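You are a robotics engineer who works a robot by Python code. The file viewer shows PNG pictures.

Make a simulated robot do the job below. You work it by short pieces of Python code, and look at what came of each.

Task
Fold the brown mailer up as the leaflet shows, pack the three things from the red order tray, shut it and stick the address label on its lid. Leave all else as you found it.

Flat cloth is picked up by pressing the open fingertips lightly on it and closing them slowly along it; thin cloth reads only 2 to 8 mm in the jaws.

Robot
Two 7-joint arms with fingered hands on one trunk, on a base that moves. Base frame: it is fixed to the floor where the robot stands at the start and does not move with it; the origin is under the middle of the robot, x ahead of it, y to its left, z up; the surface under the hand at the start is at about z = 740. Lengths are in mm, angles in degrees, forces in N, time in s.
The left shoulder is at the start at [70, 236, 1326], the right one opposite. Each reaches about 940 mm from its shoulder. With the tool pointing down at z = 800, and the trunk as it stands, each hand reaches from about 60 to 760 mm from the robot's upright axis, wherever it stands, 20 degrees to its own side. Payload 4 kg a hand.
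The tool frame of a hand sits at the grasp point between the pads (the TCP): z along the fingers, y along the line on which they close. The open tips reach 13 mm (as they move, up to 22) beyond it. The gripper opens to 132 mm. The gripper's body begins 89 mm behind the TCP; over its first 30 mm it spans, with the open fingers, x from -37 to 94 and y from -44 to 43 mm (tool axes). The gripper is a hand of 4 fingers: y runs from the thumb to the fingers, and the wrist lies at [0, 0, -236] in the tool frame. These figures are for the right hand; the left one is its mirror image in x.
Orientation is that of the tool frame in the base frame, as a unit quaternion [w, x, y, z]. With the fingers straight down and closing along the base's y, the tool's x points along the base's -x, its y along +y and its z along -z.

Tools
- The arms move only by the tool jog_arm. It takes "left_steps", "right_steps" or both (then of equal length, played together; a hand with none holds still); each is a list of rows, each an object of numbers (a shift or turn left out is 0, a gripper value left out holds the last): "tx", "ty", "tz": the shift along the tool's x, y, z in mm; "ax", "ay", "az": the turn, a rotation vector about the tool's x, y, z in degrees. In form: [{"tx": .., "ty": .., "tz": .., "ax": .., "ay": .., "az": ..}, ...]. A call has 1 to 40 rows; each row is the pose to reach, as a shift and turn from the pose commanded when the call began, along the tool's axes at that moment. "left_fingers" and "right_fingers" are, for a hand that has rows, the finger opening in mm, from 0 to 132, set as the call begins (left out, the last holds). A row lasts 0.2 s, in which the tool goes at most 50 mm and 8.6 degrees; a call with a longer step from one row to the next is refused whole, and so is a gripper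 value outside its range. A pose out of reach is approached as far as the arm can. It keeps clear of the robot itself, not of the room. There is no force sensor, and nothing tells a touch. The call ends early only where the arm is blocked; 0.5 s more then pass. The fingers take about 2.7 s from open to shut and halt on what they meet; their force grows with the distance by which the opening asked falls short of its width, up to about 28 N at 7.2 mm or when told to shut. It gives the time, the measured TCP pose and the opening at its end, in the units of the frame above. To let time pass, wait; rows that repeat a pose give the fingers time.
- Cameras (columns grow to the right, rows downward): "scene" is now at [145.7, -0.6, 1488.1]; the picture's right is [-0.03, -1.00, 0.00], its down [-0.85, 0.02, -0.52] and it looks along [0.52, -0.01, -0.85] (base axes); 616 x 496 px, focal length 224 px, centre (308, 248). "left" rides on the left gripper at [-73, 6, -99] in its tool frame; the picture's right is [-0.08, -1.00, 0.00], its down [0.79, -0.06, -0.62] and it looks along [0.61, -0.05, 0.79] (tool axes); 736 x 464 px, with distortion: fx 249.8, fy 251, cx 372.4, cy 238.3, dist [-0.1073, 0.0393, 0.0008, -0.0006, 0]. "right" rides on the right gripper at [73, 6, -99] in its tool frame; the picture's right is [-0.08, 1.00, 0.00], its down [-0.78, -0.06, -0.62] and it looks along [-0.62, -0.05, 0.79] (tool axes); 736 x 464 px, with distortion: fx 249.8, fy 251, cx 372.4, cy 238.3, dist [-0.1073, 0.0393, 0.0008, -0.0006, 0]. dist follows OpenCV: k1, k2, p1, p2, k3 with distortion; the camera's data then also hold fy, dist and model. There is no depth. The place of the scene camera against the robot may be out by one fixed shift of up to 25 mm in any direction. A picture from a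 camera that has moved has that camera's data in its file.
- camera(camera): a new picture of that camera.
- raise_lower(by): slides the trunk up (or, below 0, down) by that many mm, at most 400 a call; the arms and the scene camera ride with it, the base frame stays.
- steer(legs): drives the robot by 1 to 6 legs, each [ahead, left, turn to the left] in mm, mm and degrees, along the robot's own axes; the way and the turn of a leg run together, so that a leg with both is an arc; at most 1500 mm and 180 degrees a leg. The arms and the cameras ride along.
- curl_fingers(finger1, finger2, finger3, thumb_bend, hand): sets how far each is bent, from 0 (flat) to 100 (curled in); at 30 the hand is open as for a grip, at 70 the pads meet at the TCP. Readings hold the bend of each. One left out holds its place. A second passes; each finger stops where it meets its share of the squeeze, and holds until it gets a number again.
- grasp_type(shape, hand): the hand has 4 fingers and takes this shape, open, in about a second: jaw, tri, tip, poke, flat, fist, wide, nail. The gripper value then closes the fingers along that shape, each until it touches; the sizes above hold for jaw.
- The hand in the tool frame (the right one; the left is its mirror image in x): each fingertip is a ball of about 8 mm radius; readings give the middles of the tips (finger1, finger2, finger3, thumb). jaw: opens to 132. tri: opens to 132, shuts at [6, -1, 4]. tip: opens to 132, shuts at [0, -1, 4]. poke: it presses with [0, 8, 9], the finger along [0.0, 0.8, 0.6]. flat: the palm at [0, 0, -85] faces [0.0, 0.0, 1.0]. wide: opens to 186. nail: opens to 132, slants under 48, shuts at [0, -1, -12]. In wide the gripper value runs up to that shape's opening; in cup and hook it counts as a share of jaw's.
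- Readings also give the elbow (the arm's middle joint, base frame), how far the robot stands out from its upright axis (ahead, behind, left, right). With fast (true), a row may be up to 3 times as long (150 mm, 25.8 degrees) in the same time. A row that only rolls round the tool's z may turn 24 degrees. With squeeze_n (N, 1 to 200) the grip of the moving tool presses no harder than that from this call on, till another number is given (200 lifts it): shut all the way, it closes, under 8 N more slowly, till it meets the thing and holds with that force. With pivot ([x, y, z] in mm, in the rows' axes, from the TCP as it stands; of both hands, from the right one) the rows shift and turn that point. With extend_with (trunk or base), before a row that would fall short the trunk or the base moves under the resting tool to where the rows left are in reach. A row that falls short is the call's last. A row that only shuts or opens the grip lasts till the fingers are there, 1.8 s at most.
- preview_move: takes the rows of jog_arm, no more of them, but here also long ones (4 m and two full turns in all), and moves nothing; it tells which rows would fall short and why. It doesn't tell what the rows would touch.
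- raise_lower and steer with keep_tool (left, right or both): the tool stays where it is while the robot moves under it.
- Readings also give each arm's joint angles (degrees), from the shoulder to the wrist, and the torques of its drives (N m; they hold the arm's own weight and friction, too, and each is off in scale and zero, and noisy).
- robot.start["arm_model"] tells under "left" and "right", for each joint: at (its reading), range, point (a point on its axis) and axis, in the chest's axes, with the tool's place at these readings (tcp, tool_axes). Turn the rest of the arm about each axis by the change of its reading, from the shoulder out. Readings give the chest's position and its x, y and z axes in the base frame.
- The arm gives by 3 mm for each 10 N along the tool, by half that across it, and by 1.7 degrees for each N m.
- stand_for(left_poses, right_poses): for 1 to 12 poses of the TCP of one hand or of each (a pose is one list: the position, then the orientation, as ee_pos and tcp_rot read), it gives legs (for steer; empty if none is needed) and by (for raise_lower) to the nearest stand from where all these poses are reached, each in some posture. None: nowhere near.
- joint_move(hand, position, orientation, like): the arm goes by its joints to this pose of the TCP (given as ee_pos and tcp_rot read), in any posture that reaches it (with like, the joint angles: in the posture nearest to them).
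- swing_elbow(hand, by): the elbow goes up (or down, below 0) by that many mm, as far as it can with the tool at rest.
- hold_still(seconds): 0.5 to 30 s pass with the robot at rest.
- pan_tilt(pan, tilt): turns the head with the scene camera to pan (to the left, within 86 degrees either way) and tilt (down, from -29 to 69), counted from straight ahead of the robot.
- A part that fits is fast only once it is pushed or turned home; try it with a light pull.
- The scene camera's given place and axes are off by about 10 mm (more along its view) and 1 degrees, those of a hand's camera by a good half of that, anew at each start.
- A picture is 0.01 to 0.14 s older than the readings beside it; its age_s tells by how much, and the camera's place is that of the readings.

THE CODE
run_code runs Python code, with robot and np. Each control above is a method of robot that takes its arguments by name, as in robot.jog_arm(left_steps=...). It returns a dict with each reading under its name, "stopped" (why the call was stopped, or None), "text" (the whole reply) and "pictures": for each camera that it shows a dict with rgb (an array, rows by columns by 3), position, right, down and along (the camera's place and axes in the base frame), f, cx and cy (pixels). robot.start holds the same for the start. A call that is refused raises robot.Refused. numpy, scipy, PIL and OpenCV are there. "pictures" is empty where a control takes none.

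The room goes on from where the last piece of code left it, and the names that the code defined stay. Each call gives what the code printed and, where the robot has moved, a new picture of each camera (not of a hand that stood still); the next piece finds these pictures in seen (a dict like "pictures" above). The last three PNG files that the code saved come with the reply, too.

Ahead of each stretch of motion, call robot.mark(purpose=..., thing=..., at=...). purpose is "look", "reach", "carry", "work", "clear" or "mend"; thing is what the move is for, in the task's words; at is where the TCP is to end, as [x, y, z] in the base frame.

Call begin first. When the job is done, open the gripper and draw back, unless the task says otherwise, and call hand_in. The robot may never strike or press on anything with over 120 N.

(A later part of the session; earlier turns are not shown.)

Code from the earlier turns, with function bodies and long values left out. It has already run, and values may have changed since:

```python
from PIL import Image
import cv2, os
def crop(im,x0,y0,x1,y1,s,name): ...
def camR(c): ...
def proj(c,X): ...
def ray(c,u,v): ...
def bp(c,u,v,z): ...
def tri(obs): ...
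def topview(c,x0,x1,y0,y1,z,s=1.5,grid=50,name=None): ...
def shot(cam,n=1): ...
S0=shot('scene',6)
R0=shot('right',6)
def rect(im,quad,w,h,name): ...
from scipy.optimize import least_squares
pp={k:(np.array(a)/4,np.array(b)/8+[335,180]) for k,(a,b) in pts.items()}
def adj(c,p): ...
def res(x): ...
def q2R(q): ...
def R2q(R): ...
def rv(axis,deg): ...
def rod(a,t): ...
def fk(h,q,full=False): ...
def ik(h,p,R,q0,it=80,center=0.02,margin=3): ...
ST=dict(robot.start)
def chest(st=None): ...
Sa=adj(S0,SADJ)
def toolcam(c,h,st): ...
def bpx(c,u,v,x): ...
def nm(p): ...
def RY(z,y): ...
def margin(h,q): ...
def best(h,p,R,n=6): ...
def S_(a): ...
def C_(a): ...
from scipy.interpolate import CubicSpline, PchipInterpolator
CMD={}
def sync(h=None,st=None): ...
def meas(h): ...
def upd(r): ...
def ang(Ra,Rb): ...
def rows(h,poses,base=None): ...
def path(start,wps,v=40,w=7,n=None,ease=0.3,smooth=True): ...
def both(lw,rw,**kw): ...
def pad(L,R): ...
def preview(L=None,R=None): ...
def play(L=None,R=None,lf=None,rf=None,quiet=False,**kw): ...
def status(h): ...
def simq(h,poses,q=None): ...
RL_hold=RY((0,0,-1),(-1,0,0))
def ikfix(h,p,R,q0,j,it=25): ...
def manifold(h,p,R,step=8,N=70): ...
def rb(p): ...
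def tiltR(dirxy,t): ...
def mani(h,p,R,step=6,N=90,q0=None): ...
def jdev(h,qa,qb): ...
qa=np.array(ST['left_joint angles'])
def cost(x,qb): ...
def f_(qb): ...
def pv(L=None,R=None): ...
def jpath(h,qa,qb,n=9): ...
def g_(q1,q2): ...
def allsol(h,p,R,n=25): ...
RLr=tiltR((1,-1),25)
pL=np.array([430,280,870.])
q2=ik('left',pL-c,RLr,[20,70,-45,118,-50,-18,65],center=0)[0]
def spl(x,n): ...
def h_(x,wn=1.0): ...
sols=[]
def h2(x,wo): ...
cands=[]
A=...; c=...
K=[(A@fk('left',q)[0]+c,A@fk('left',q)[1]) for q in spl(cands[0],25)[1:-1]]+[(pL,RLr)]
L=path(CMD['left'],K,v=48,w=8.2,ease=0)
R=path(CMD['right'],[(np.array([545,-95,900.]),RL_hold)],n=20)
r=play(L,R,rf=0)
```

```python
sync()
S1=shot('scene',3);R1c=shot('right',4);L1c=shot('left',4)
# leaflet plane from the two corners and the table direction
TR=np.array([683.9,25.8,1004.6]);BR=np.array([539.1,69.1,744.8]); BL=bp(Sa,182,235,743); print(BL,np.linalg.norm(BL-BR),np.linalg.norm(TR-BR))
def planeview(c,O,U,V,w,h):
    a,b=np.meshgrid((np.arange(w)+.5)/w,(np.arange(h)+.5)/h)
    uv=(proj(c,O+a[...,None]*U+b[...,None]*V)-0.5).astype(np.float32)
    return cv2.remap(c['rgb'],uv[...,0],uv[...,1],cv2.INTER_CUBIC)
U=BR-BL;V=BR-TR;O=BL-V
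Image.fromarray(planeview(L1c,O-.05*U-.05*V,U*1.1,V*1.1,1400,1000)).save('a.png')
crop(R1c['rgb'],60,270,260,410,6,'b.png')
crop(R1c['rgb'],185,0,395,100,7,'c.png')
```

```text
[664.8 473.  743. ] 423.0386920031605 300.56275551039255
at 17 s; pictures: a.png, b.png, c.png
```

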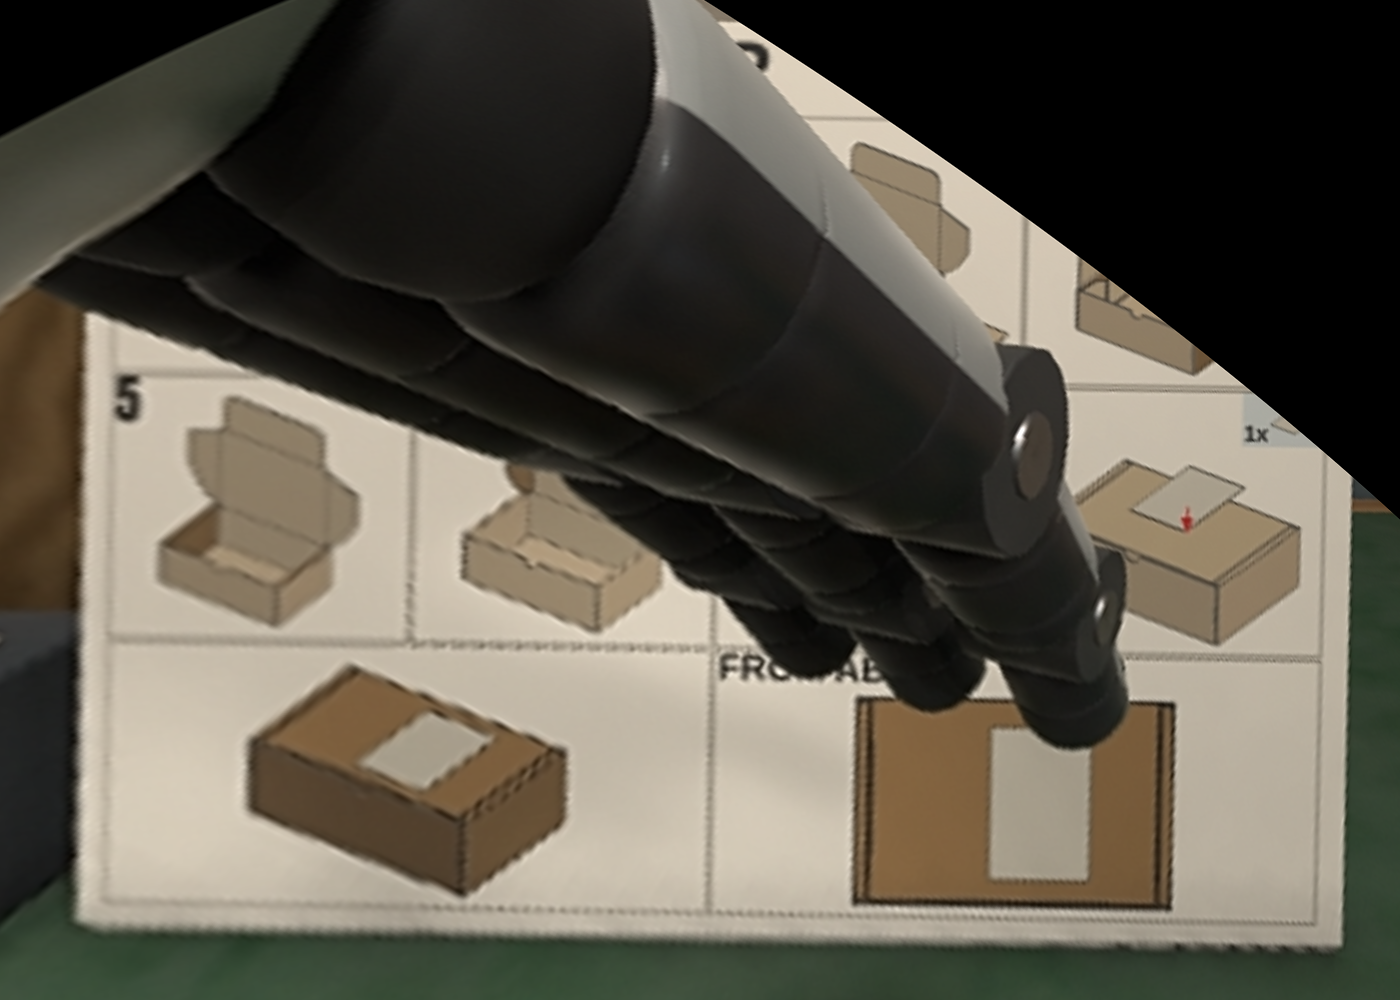

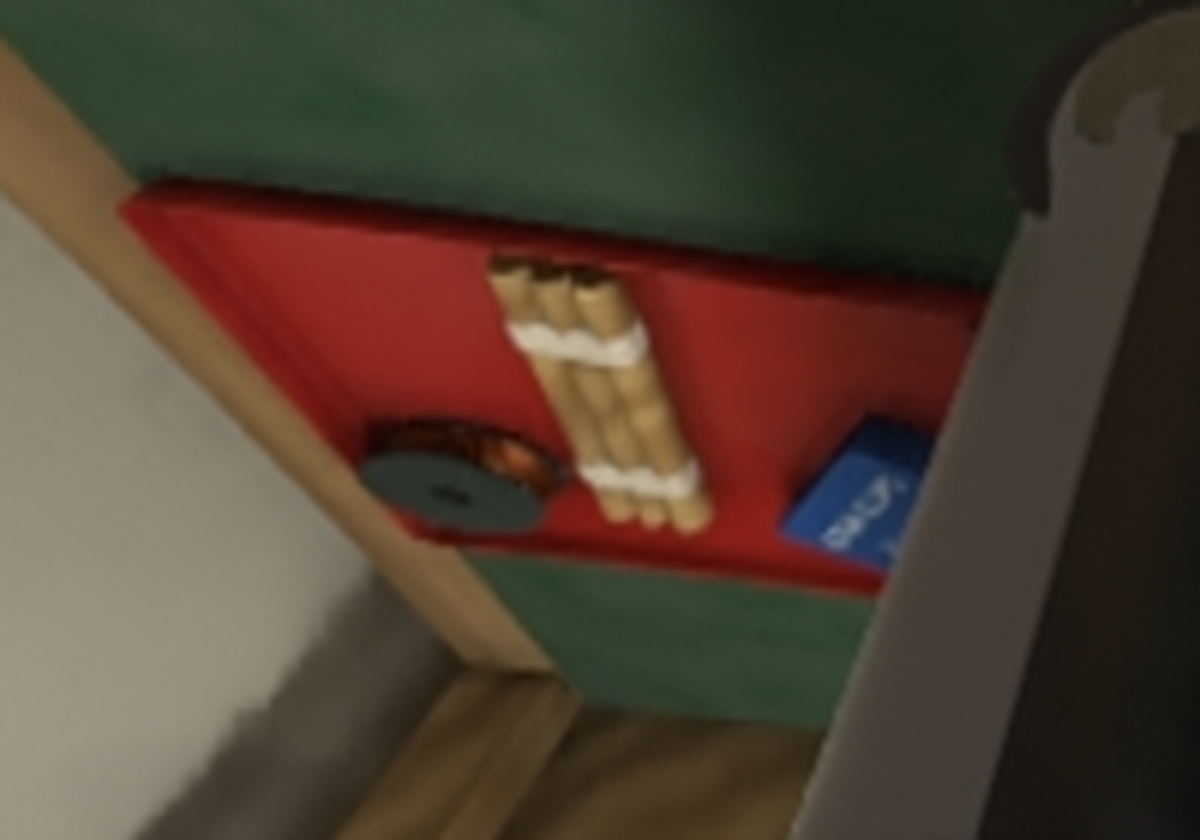

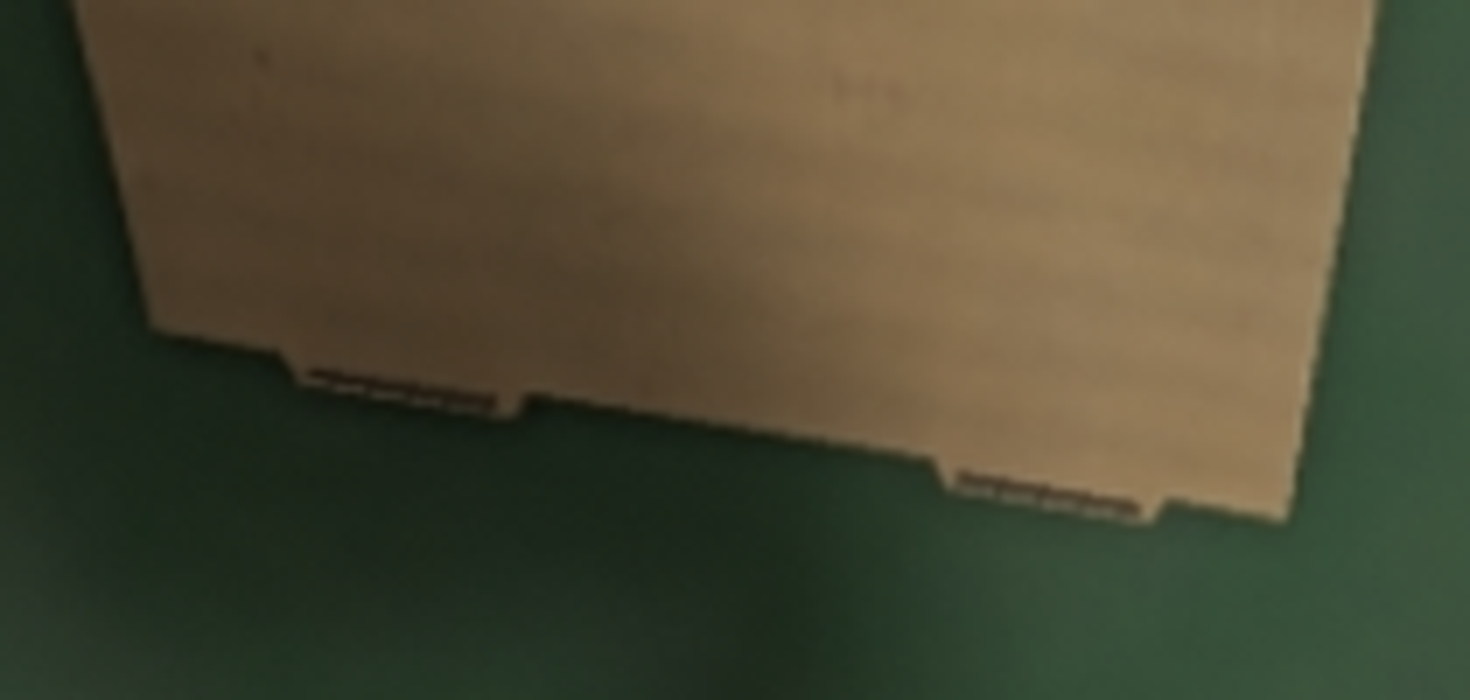

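```python
def leg_to(x,y,hd):
    x0,y0,h0=ST['robot x, y, heading']; d=rv((0,0,1),-h0)[:2,:2]@np.array([x-x0,y-y0]); th=np.radians(hd-h0)
    if abs(th)<1e-4: return [float(d[0]),float(d[1]),0.0]
    V=np.array([[np.sin(th),-(1-np.cos(th))],[1-np.cos(th),np.sin(th)]])/th
    a=np.linalg.solve(V,d); return [round(float(a[0]),1),round(float(a[1]),1),round(float(hd-h0),2)]
lg=leg_to(16.8,-315.1,-14.1); print(lg)
robot.mark(purpose='reach',thing='brown mailer',at=[522,-545,900])
r=upd(robot.steer(legs=[lg])); sync(); print(r['text'])
```

```text
[55.3, -314.9, -14.4]
clock: 20.6
left_ee_pos: [497.2, -153.9, 871.0]
left_tcp_rot: [0.208, 0.94, 0.265, 0.06]
left_gripper_width: 131.8
left_shape: jaw
left_bend: [30.0, 30.0, 30.0, 30.0]
left_fingertips: [[-23.5, 74.1, 4.7], [-0.6, 74.1, 4.9], [22.9, 74.2, 4.8], [-0.2, -76.2, 4.6]]
left_joint angles: [3.3, 65.4, -22.3, 121.5, -60.6, -24.0, 68.9]
left_joint torques: [7.25, 13.5, 7.75, 3.66, 0.51, 0.23, -0.03]
left_elbow: [249.0, 184.7, 1173.3]
right_ee_pos: [522.0, -545.4, 900.8]
right_tcp_rot: [0.002, -0.617, 0.787, 0.0]
right_gripper_width: 0.0
right_shape: jaw
right_bend: [76.0, 67.0, 76.0, 73.0]
right_fingertips: [[22.9, -5.5, 1.1], [-0.2, 10.8, 8.7], [-23.2, -5.6, 1.2], [0.2, 1.5, 0.1]]
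right_joint angles: [98.2, 16.3, -124.1, 89.4, -58.2, 8.0, -17.1]
right_joint torques: [20.72, 1.23, 9.02, -1.31, -0.14, -0.03, 0.23]
right_elbow: [337.9, -720.0, 1360.5]
trunk travel left (down, up): [-805.0, 135.0]
robot x, y, heading: [14.9, -321.9, -13.5]
stands out: [596.0, 288.0, 631.0, 387.0]
chest position: [19.5, -321.0, 1325.3]
chest axes: [[0.9716, -0.2368, -0.0033], [0.2368, 0.9716, -0.0009], [0.0034, 0.0001, 1.0]]
head pan, tilt: [-1.5, 58.2]
at 21 s; pictures: scene, right, left
```

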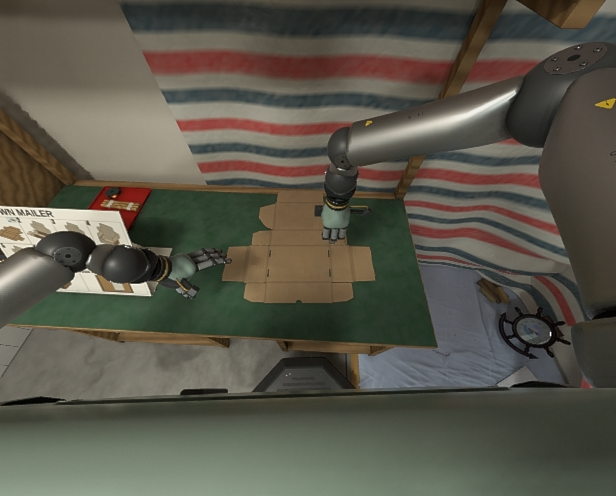

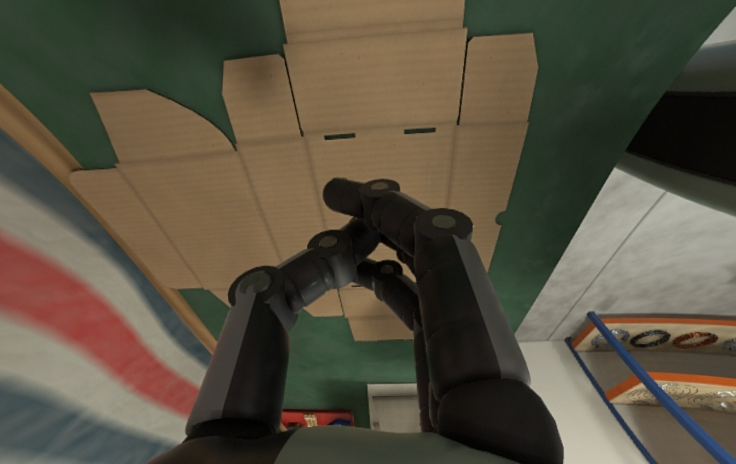

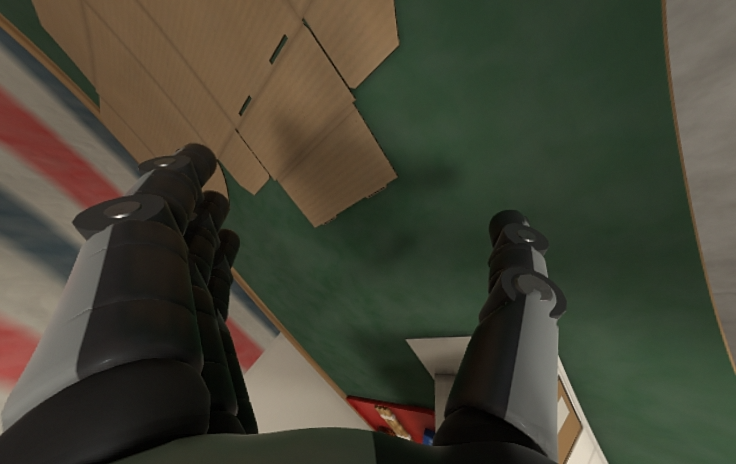

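```python
S2,R2,L2=seen['scene'],seen['right'],seen['left']; ST2=dict(ST)
def cropg(im,x0,y0,x1,y1,s,name=None,g=20,gain=1.0):
    c=np.array(Image.fromarray(im[y0:y1,x0:x1]).resize(((x1-x0)*s,(y1-y0)*s),Image.BICUBIC))
    c=np.clip(c*gain,0,255).astype(np.uint8)
    if name: Image.fromarray(c).save(name)
    return c
cropg(R2['rgb'],60,0,560,350,3,'a.png',gain=1.3)
cropg(L2['rgb'],20,0,420,240,4,'b.png',gain=1.4)
cropg(S2['rgb'],205,180,395,315,8,'c.png',gain=1.2)
for h,cc in (('right',R2),('left',L2)):
    t=toolcam(cc,h,ST); print(t['position'],(camR(t)*100).round(1).tolist())
```

```text
[ 71.8   4.7 -99.1] [[-7.6, 99.7, 0.1], [-78.7, -5.9, -61.4], [-61.2, -4.7, 79.0]]
[-71.8   5.1 -99.9] [[-7.7, -99.7, -0.1], [78.7, -6.1, -61.4], [61.2, -4.8, 78.9]]
at 21 s; pictures: a.png, b.png, c.png
```

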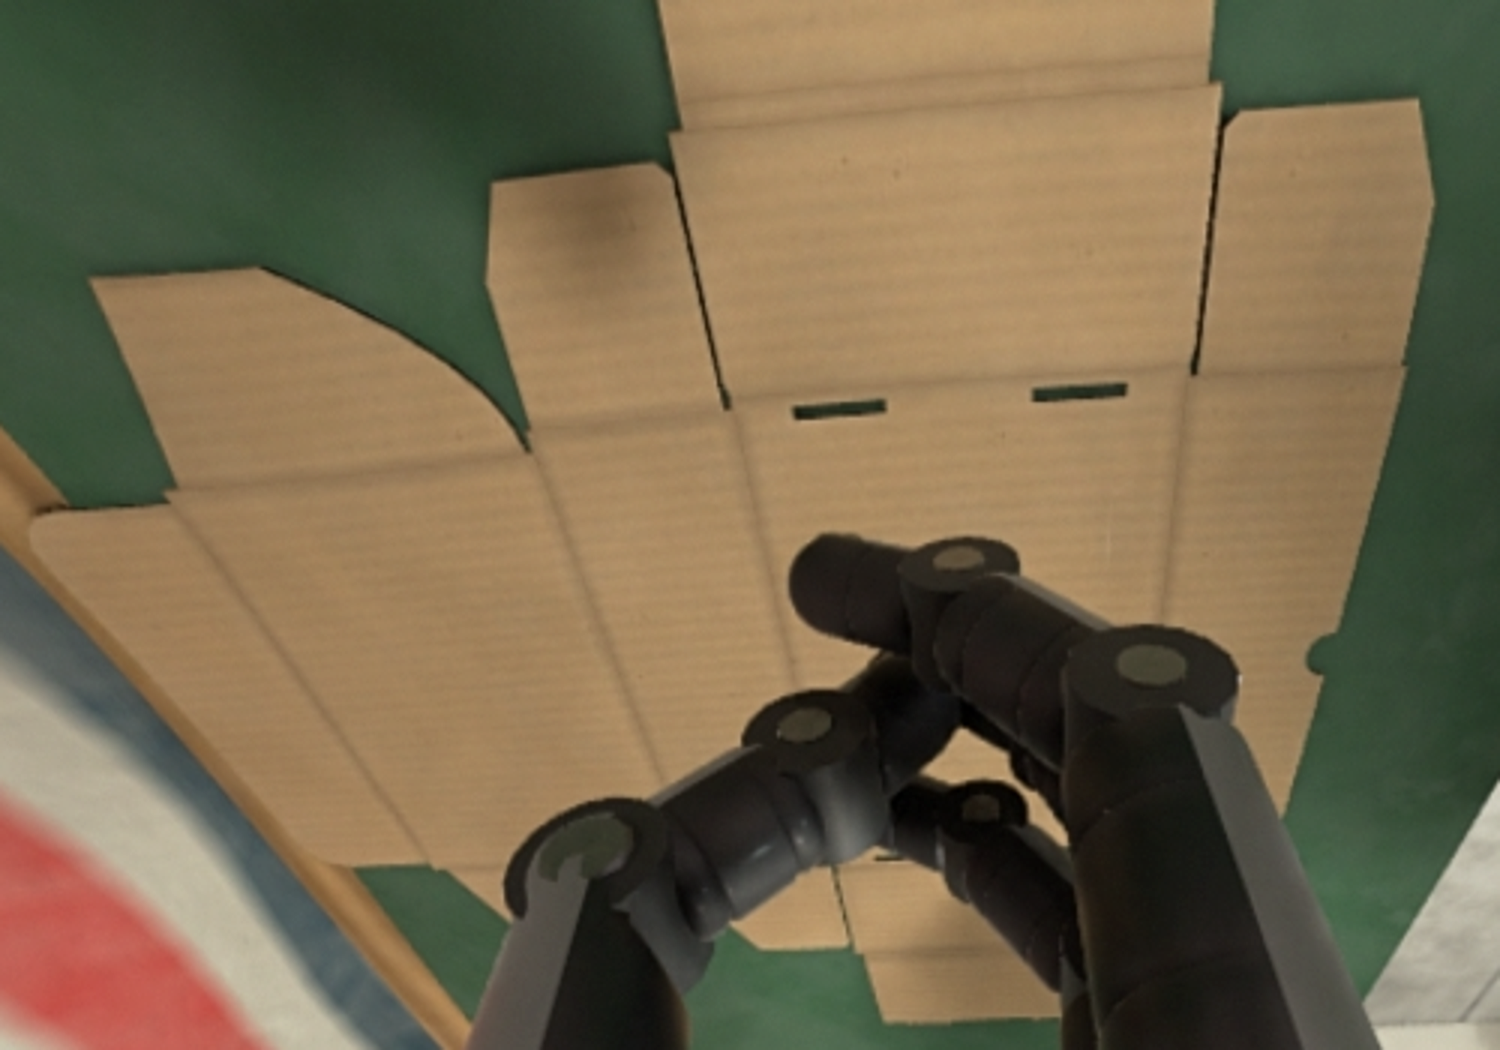

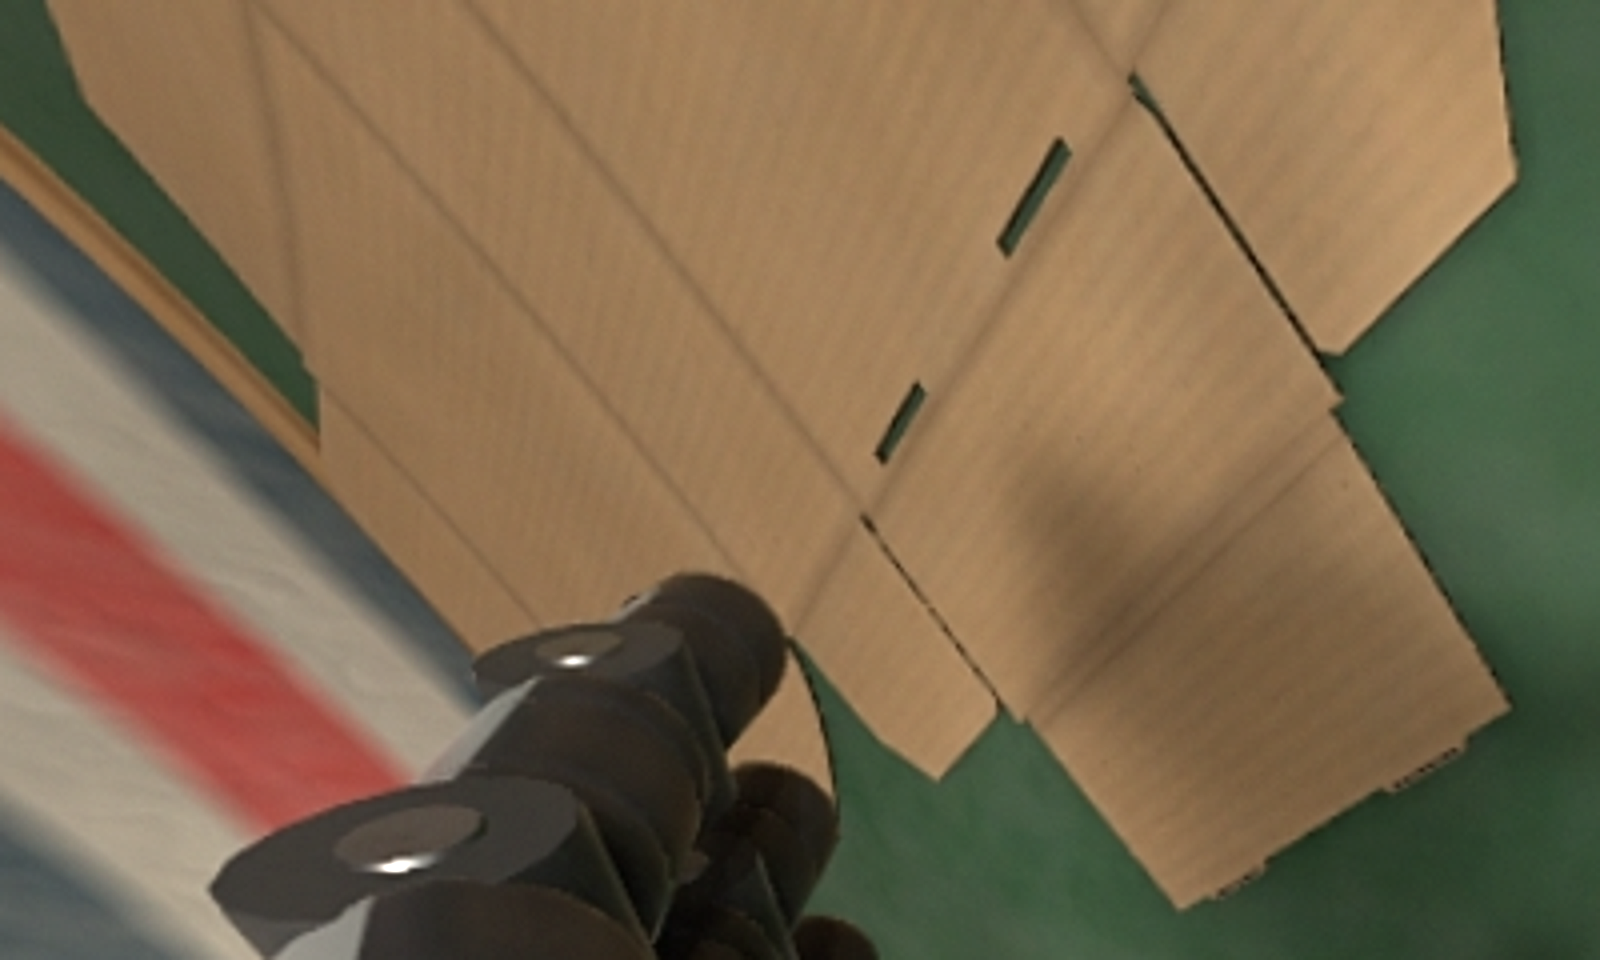

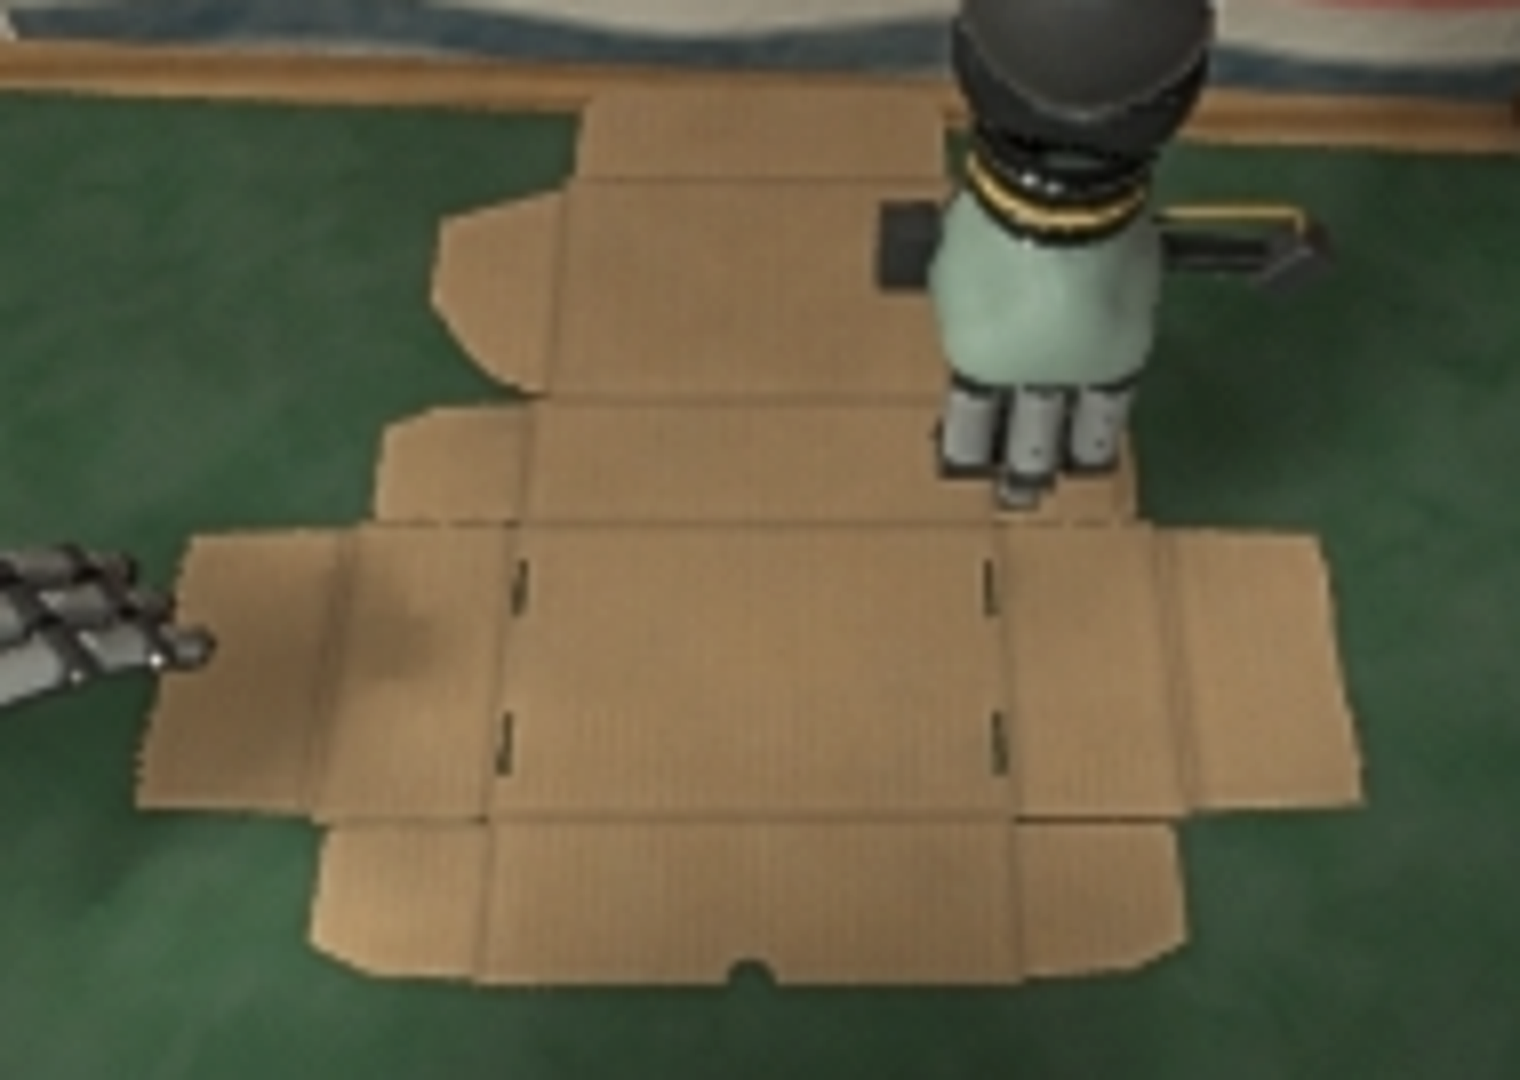

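```python
F0=dict(so=(57,108),si=(25,108),cut=(78,115),oc=(77,192),ic=(70,272),et=(135,187),ek=(149,158),el=(84,187),wt=(152,115),w1=(225,178),w2=(280,178),lc=(305,113),wr=(152,110))
def ob(c,cam,sc,org,lst): return [(c,cam,f,sx,sy,np.array(uv,float)/sc+org) for f,sx,sy,uv in lst]
OBS=[]
OBS+=ob(R2,'right',3,(60,0),[('so',1,-1,(793,413)),('si',1,-1,(886,406)),('si',-1,-1,(1033,395)),('so',-1,-1,(1127,389)),('cut',1,-1,(728,409)),('cut',-1,-1,(1194,375)),('oc',1,-1,(669,133)),('oc',-1,-1,(1221,83)),('et',1,-1,(492,184)),('et',-1,-1,(1419,98)),('ek',1,-1,(486,283)),('ek',-1,-1,(1435,202)),('el',1,-1,(655,162)),('el',-1,-1,(1240,111)),('wt',-1,-1,(1407,366)),('w1',1,-1,(260,267)),('w2',1,-1,(89,277)),('lc',1,-1,(164,490)),('wr',1,-1,(530,452)),('ic',1,1,(885,1022)),('oc',1,1,(852,952)),('lc',1,1,(432,868))])
OBS+=ob(L2,'left',4,(20,0),[('so',-1,1,(1064,144)),('si',-1,1,(1002,251)),('si',1,1,(922,386)),('so',1,1,(879,459)),('cut',-1,1,(1132,76)),('cut',1,1,(863,514)),('oc',-1,1,(1343,402)),('oc',1,1,(1019,724)),('ic',-1,1,(1512,708)),('ic',1,1,(1180,911)),('et',-1,1,(1518,180)),('et',1,1,(938,781)),('el',-1,1,(1340,355)),('el',1,1,(997,714)),('ek',1,1,(882,740)),('w2',1,-1,(88,105)),('lc',1,-1,(303,358))])
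OBS+=ob(S2,'scene',8,(205,180),[('so',1,1,(523,560)),('si',1,1,(517,614)),('si',-1,1,(508,713)),('so',-1,1,(502,774)),('so',1,-1,(987,560)),('si',1,-1,(991,614)),('si',-1,-1,(997,712)),('so',-1,-1,(1001,773)),('ic',1,1,(192,537)),('ic',-1,1,(136,805)),('ic',1,-1,(1320,535)),('ic',-1,-1,(1364,803)),('et',1,1,(386,428)),('et',-1,1,(309,943)),('et',-1,-1,(1187,941)),('wt',-1,1,(474,985)),('wt',-1,-1,(1024,983)),('w1',1,1,(431,295)),('w2',1,1,(441,220)),('cut',-1,1,(487,820)),('cut',-1,-1,(1014,821))])
mp=dict(bFL=('cut',-1,1),bBL=('cut',1,1),bBR=('cut',1,-1),s1=('so',-1,1),s2=('si',-1,1),s3=('si',1,1),s4=('so',1,1),s5=('so',-1,-1),s6=('si',-1,-1),s7=('si',1,-1),s8=('so',1,-1),inF=('ic',-1,1),inB=('ic',1,1),earFL=('et',-1,1),earBL=('et',1,1),earBR=('et',1,-1),wR=('w2',1,-1),oF=('oc',-1,1),oB=('oc',1,1))
for k,(f,sx,sy) in mp.items():
    OBS.append((R0,'right',f,sx,sy,pp[k][0])); OBS.append((S0,'scene',f,sx,sy,pp[k][1]))
OBS+=ob(R0,'right',4,(0,0),[('w2',1,1,(1169,1103)),('w1',1,1,(1167,1030)),('ek',1,1,(1138,900))])
OBS+=ob(R1c,'right',7,(185,0),[('ic',1,1,(152,329)),('ic',-1,1,(1288,521))])
fk_=list(F0); views=[]
for o in OBS:
    if not any(o[0] is v for v in views): views.append(o[0])
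def unpack(x):
    cal=dict(scene=x[0:6],right=x[6:12],left=x[12:18]); pose=x[18:22]; F={k:x[22+2*i:24+2*i] for i,k in enumerate(fk_)}
    vj=x[22+2*len(fk_):].reshape(-1,6); return cal,pose,F,vj
def resb(x,rep=False):
    cal,pose,F,vj=unpack(x); Rb=rv((0,0,1),pose[3]); r=[]; cc={}
    for c_,cam,f,sx,sy,uv in OBS:
        i=[c_ is v for v in views].index(True)
        if i not in cc: cc[i]=adj(c_,cal[cam]+vj[i])
        e=proj(cc[i],pose[:3]+Rb@[sx*F[f][0],sy*F[f][1],0])-uv; r+=list(e/0.35)
        if rep and np.abs(e).max()>0.8: print(i,cam,f,sx,sy,e)
    return np.r_[r,x[:3]/15,x[3:6]/0.8,x[6:9]/4,x[9:12]/0.5,x[12:15]/4,x[15:18]/0.5,(vj/[.7,.7,.7,.12,.12,.12]).ravel()]
x0=np.r_[np.zeros(18),543,-447,742,-14.1,np.array([F0[k] for k in fk_]).ravel(),np.zeros(6*len(views))]
sb=least_squares(resb,x0,loss='soft_l1'); resb(sb.x,True)
CAL,pose,F,vj=unpack(sb.x); cov=np.sqrt(np.diag(np.linalg.inv(sb.jac.T@sb.jac)))
print(sb.cost,{k:v.round(2).tolist() for k,v in CAL.items()},pose,cov[:22].round(2).tolist()); print(F); print(vj)
```

```text
0 right oc 1 1 [1.4 0. ]
0 right lc 1 1 [1.3 0.4]
1 left cut -1 1 [-0.9 -0. ]
1 left lc 1 -1 [0.1 1.5]
3 right cut -1 1 [-1.1 -0.2]
3 right cut 1 -1 [-0.9  0.2]
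3 right so -1 -1 [1.2 0. ]
3 right w1 1 1 [-0.3 -1.4]
59.350224888477065 {'scene': [6.47, 3.55, 0.11, -0.03, 0.35, -0.4], 'right': [6.24, -1.1, -4.88, 0.1, -0.26, 0.72], 'left': [5.51, 4.93, 3.47, 0.15, 0.02, -0.33]} [ 536.8 -439.9  742.6  -14.6] [2.51, 4.46, 4.25, 0.27, 0.17, 0.17, 1.13, 2.69, 3.47, 0.12, 0.17, 0.15, 2.23, 2.6, 3.25, 0.2, 0.16, 0.17, 1.03, 1.15, 4.32, 0.14]
{'so': array([ 56.8, 112.2]), 'si': array([ 24.8, 112. ]), 'cut': array([ 78.6, 116. ]), 'oc': array([ 78.3, 194.8]), 'ic': array([ 71.4, 274. ]), 'et': array([134.8, 188.1]), 'ek': array([147.5, 163.1]), 'el': array([ 84.4, 188. ]), 'wt': array([152.4, 115.9]), 'w1': array([218.6, 173.9]), 'w2': array([273.5, 173.6]), 'lc': array([302.7, 108.5]), 'wr': array([154.1, 108.2])}
[[-0.   0.5 -0.7  0.1 -0.1 -0.1]
 [ 0.1  0.1  0.1  0.   0.  -0. ]
 [ 0.1 -0.1  0.1  0.   0.  -0. ]
 [ 0.  -0.3  0.7 -0.1  0.1  0.1]
 [-0.1  0.1 -0.1 -0.  -0.   0. ]
 [ 0.1 -0.1 -0.1  0.  -0.   0. ]]
at 21 s; pictures: none, as the robot has not moved
```

```python
def cal(c,name): return adj(c,CAL[name])
def sphere_pts(cam,ctr,rad,n=60):
    o=np.array(cam['position']); d=ctr-o; L_=np.linalg.norm(d); d=d/L_
    a=np.cross(d,[0.3,0.5,0.8]); a/=np.linalg.norm(a); b=np.cross(d,a); t=np.linspace(0,2*np.pi,n)
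    return ctr-d*rad*rad/L_+rad*np.sqrt(1-(rad/L_)**2)*(np.cos(t)[:,None]*a+np.sin(t)[:,None]*b)
NOM={'right':dict(position=np.array([72.3,5.5,-99.5])),'left':dict(position=np.array([-72.3,5.5,-99.5]))}
def tipcrops(c_,h,st,idx,name=None,s=9,hw=42,gain=2.2):
    ct=toolcam(cal(c_,h),h,st); out=[]
    for i in idx:
        ctr=np.array(st[h+'_fingertips'][i],float); u,v=proj(ct,ctr); x0_,y0_=int(u)-hw,int(v)-hw
        im=cropg(c_['rgb'],x0_,y0_,x0_+2*hw,y0_+2*hw,s,gain=gain).copy()
        for q in (proj(ct,sphere_pts(ct,ctr,8))-[x0_,y0_])*s: cv2.circle(im,(int(q[0]),int(q[1])),2,(255,0,0),-1)
        out.append(im); print(h,i,x0_,y0_)
    o=np.hstack(out)
    if name: Image.fromarray(o).save(name)
    return o
tipcrops(R0,'right',robot.start,[3,0],'a.png'); tipcrops(L2,'left',ST2,[0,3],'b.png'); tipcrops(R2,'right',ST2,[0,3],'c.png');
```

```text
right 3 186 195
right 0 468 133
left 0 155 116
left 3 463 182
right 0 303 150
right 3 323 190
at 21 s; pictures: a.png, b.png, c.png
```

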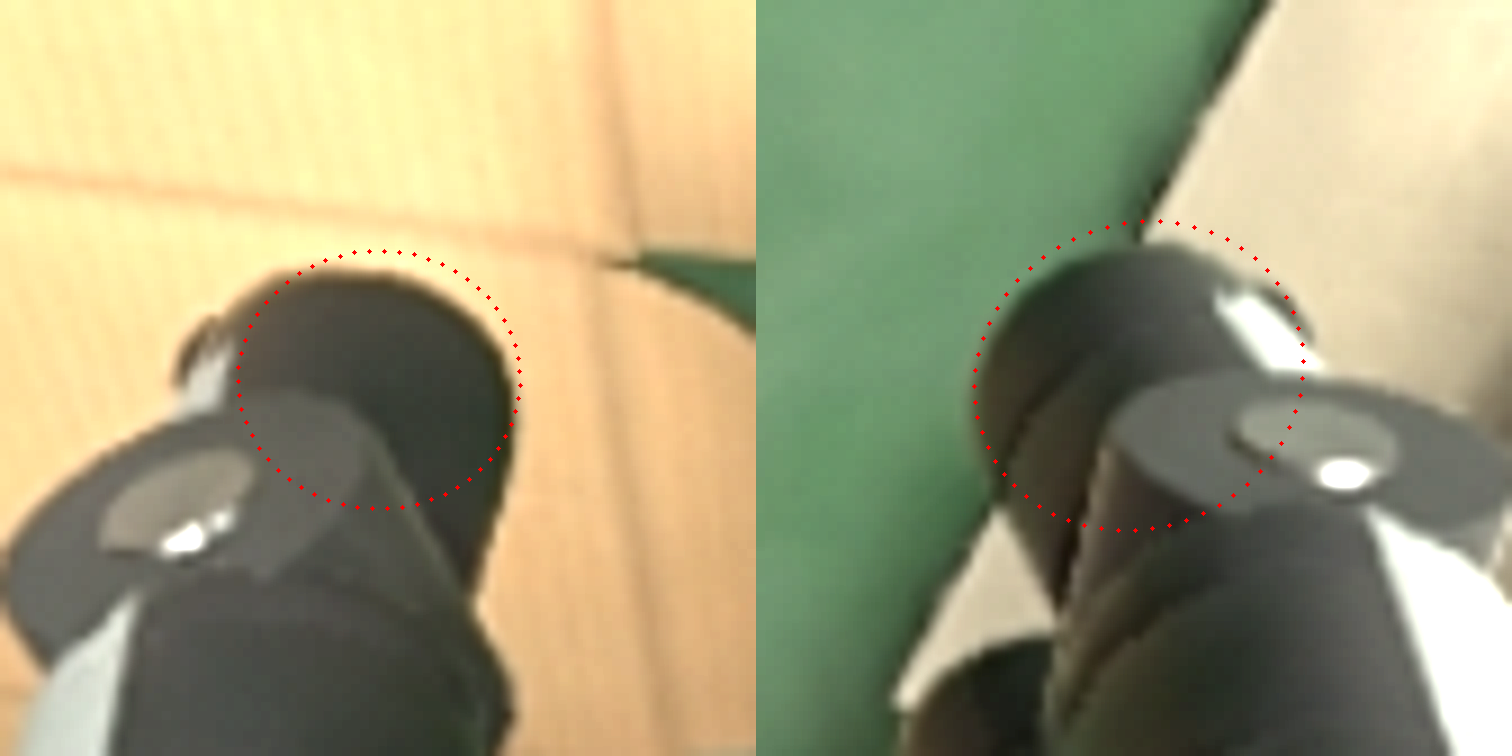

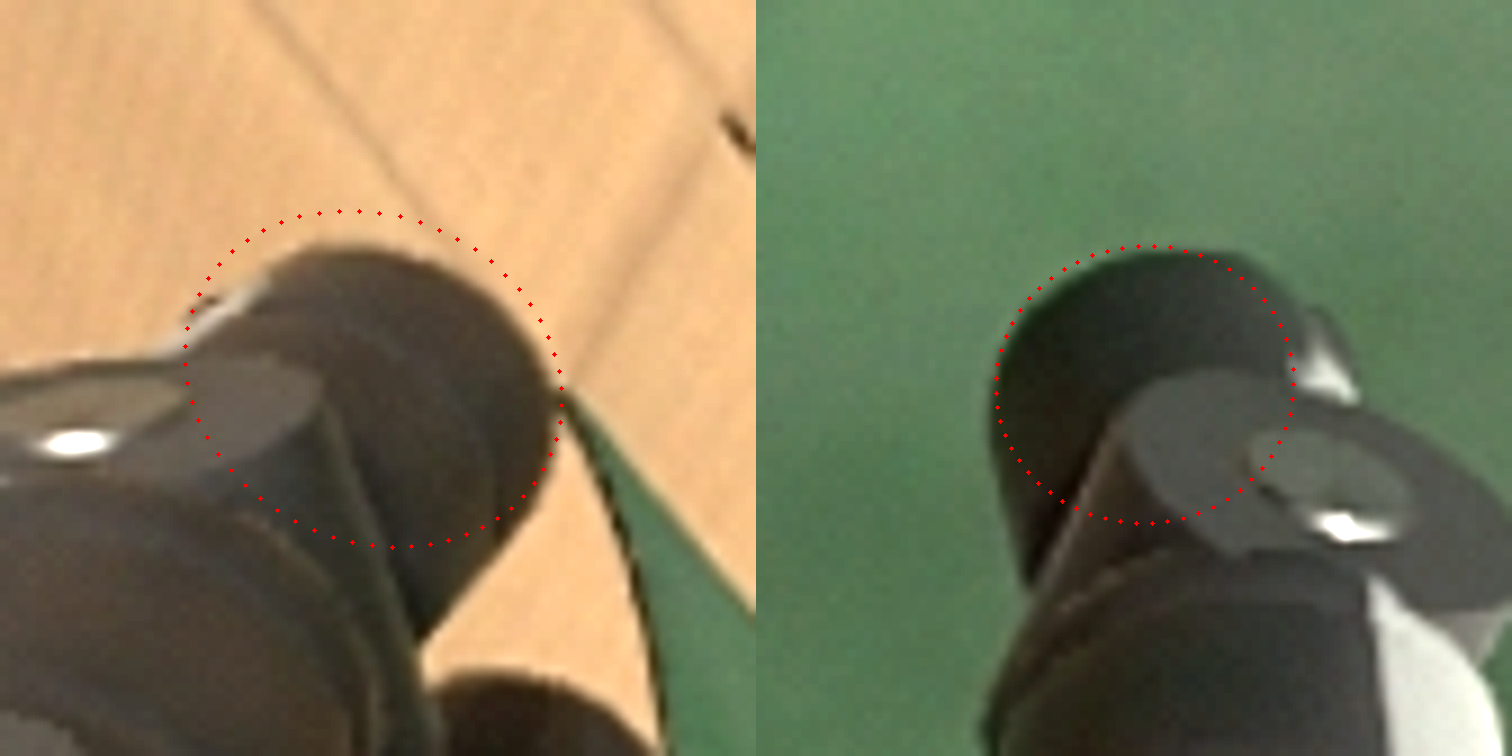

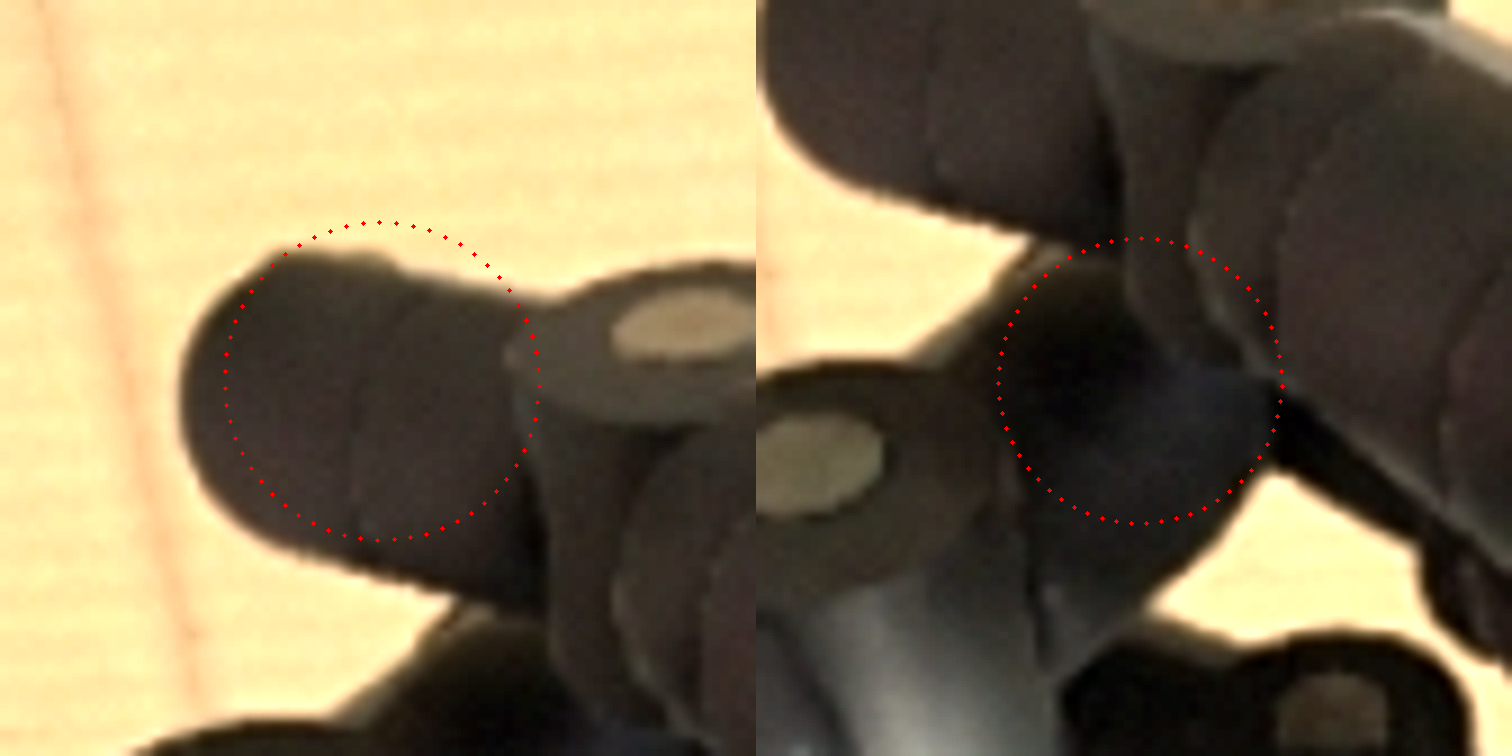

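```python
class Fr:
    def __init__(s,o,hd): s.o=np.array(o,float); s.hd=hd; s.R=rv((0,0,1),hd)
    def p(s,x): return s.o+np.asarray(x,float)@s.R.T
    def inv(s,x): return (np.asarray(x,float)-s.o)@s.R
    def pose(s,x,R): return (s.p(x),s.R@R)
    def ipose(s,P_): return (s.inv(P_[0]),s.R.T@P_[1])
ZT=741.0
B=Fr([536.8,-439.9,ZT],-14.6)
def boxview(c,fr,x0,x1,y0,y1,z,s=1.5,grid=50,name=None,gain=1.2):
    xs=np.arange(x1,x0,-1/s)-.5/s; ys=np.arange(y1,y0,-1/s)-.5/s
    X,Y=np.meshgrid(xs,ys,indexing='ij'); W=fr.p(np.stack([X,Y,np.full_like(X,z)],-1))
    uv=(proj(c,W)-0.5).astype(np.float32); uv[((W-c['position'])@np.array(c['along']))<1]=-10
    o=np.clip(cv2.remap(c['rgb'],uv[...,0],uv[...,1],cv2.INTER_CUBIC)*gain,0,255).astype(np.uint8)
    for gx in np.arange(np.ceil(x0/grid)*grid,x1,grid):
        r=int((x1-gx)*s); cv2.putText(o,str(int(gx)),(2,r+4),0,0.4,(255,255,0),1)
        for gy in np.arange(np.ceil(y0/grid)*grid,y1,grid): cv2.circle(o,(int((y1-gy)*s),r),1,(0,255,255),-1)
    for gy in np.arange(np.ceil(y0/grid)*grid,y1,grid): cv2.putText(o,str(int(gy)),(int((y1-gy)*s)-14,14),0,0.4,(255,255,0),1)
    if name: Image.fromarray(o).save(name)
    return o
boxview(cal(S2,'scene'),B,-330,450,-500,1000,0,s=1,name='a.png')
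boxview(cal(R2,'right'),B,-330,400,-260,300,0,s=1.6,name='b.png')
for cc,h,uv in [(R2,'right',(620,160)),(R2,'right',(520,325)),(R2,'right',(730,10)),(L2,'left',(662,10)),(L2,'left',(680,200)),(L2,'left',(730,400))]: print(B.inv(bp(cal(cc,h),*uv,ZT)))
```

```text
[-272.8  -69.1    0. ]
[-253.   255.1    0. ]
[-276.1 -179.8    0. ]
[-252.9  271.1    0. ]
[-243.9  385.6    0. ]
[-229.4  594.5    0. ]
at 21 s; pictures: a.png, b.png
```

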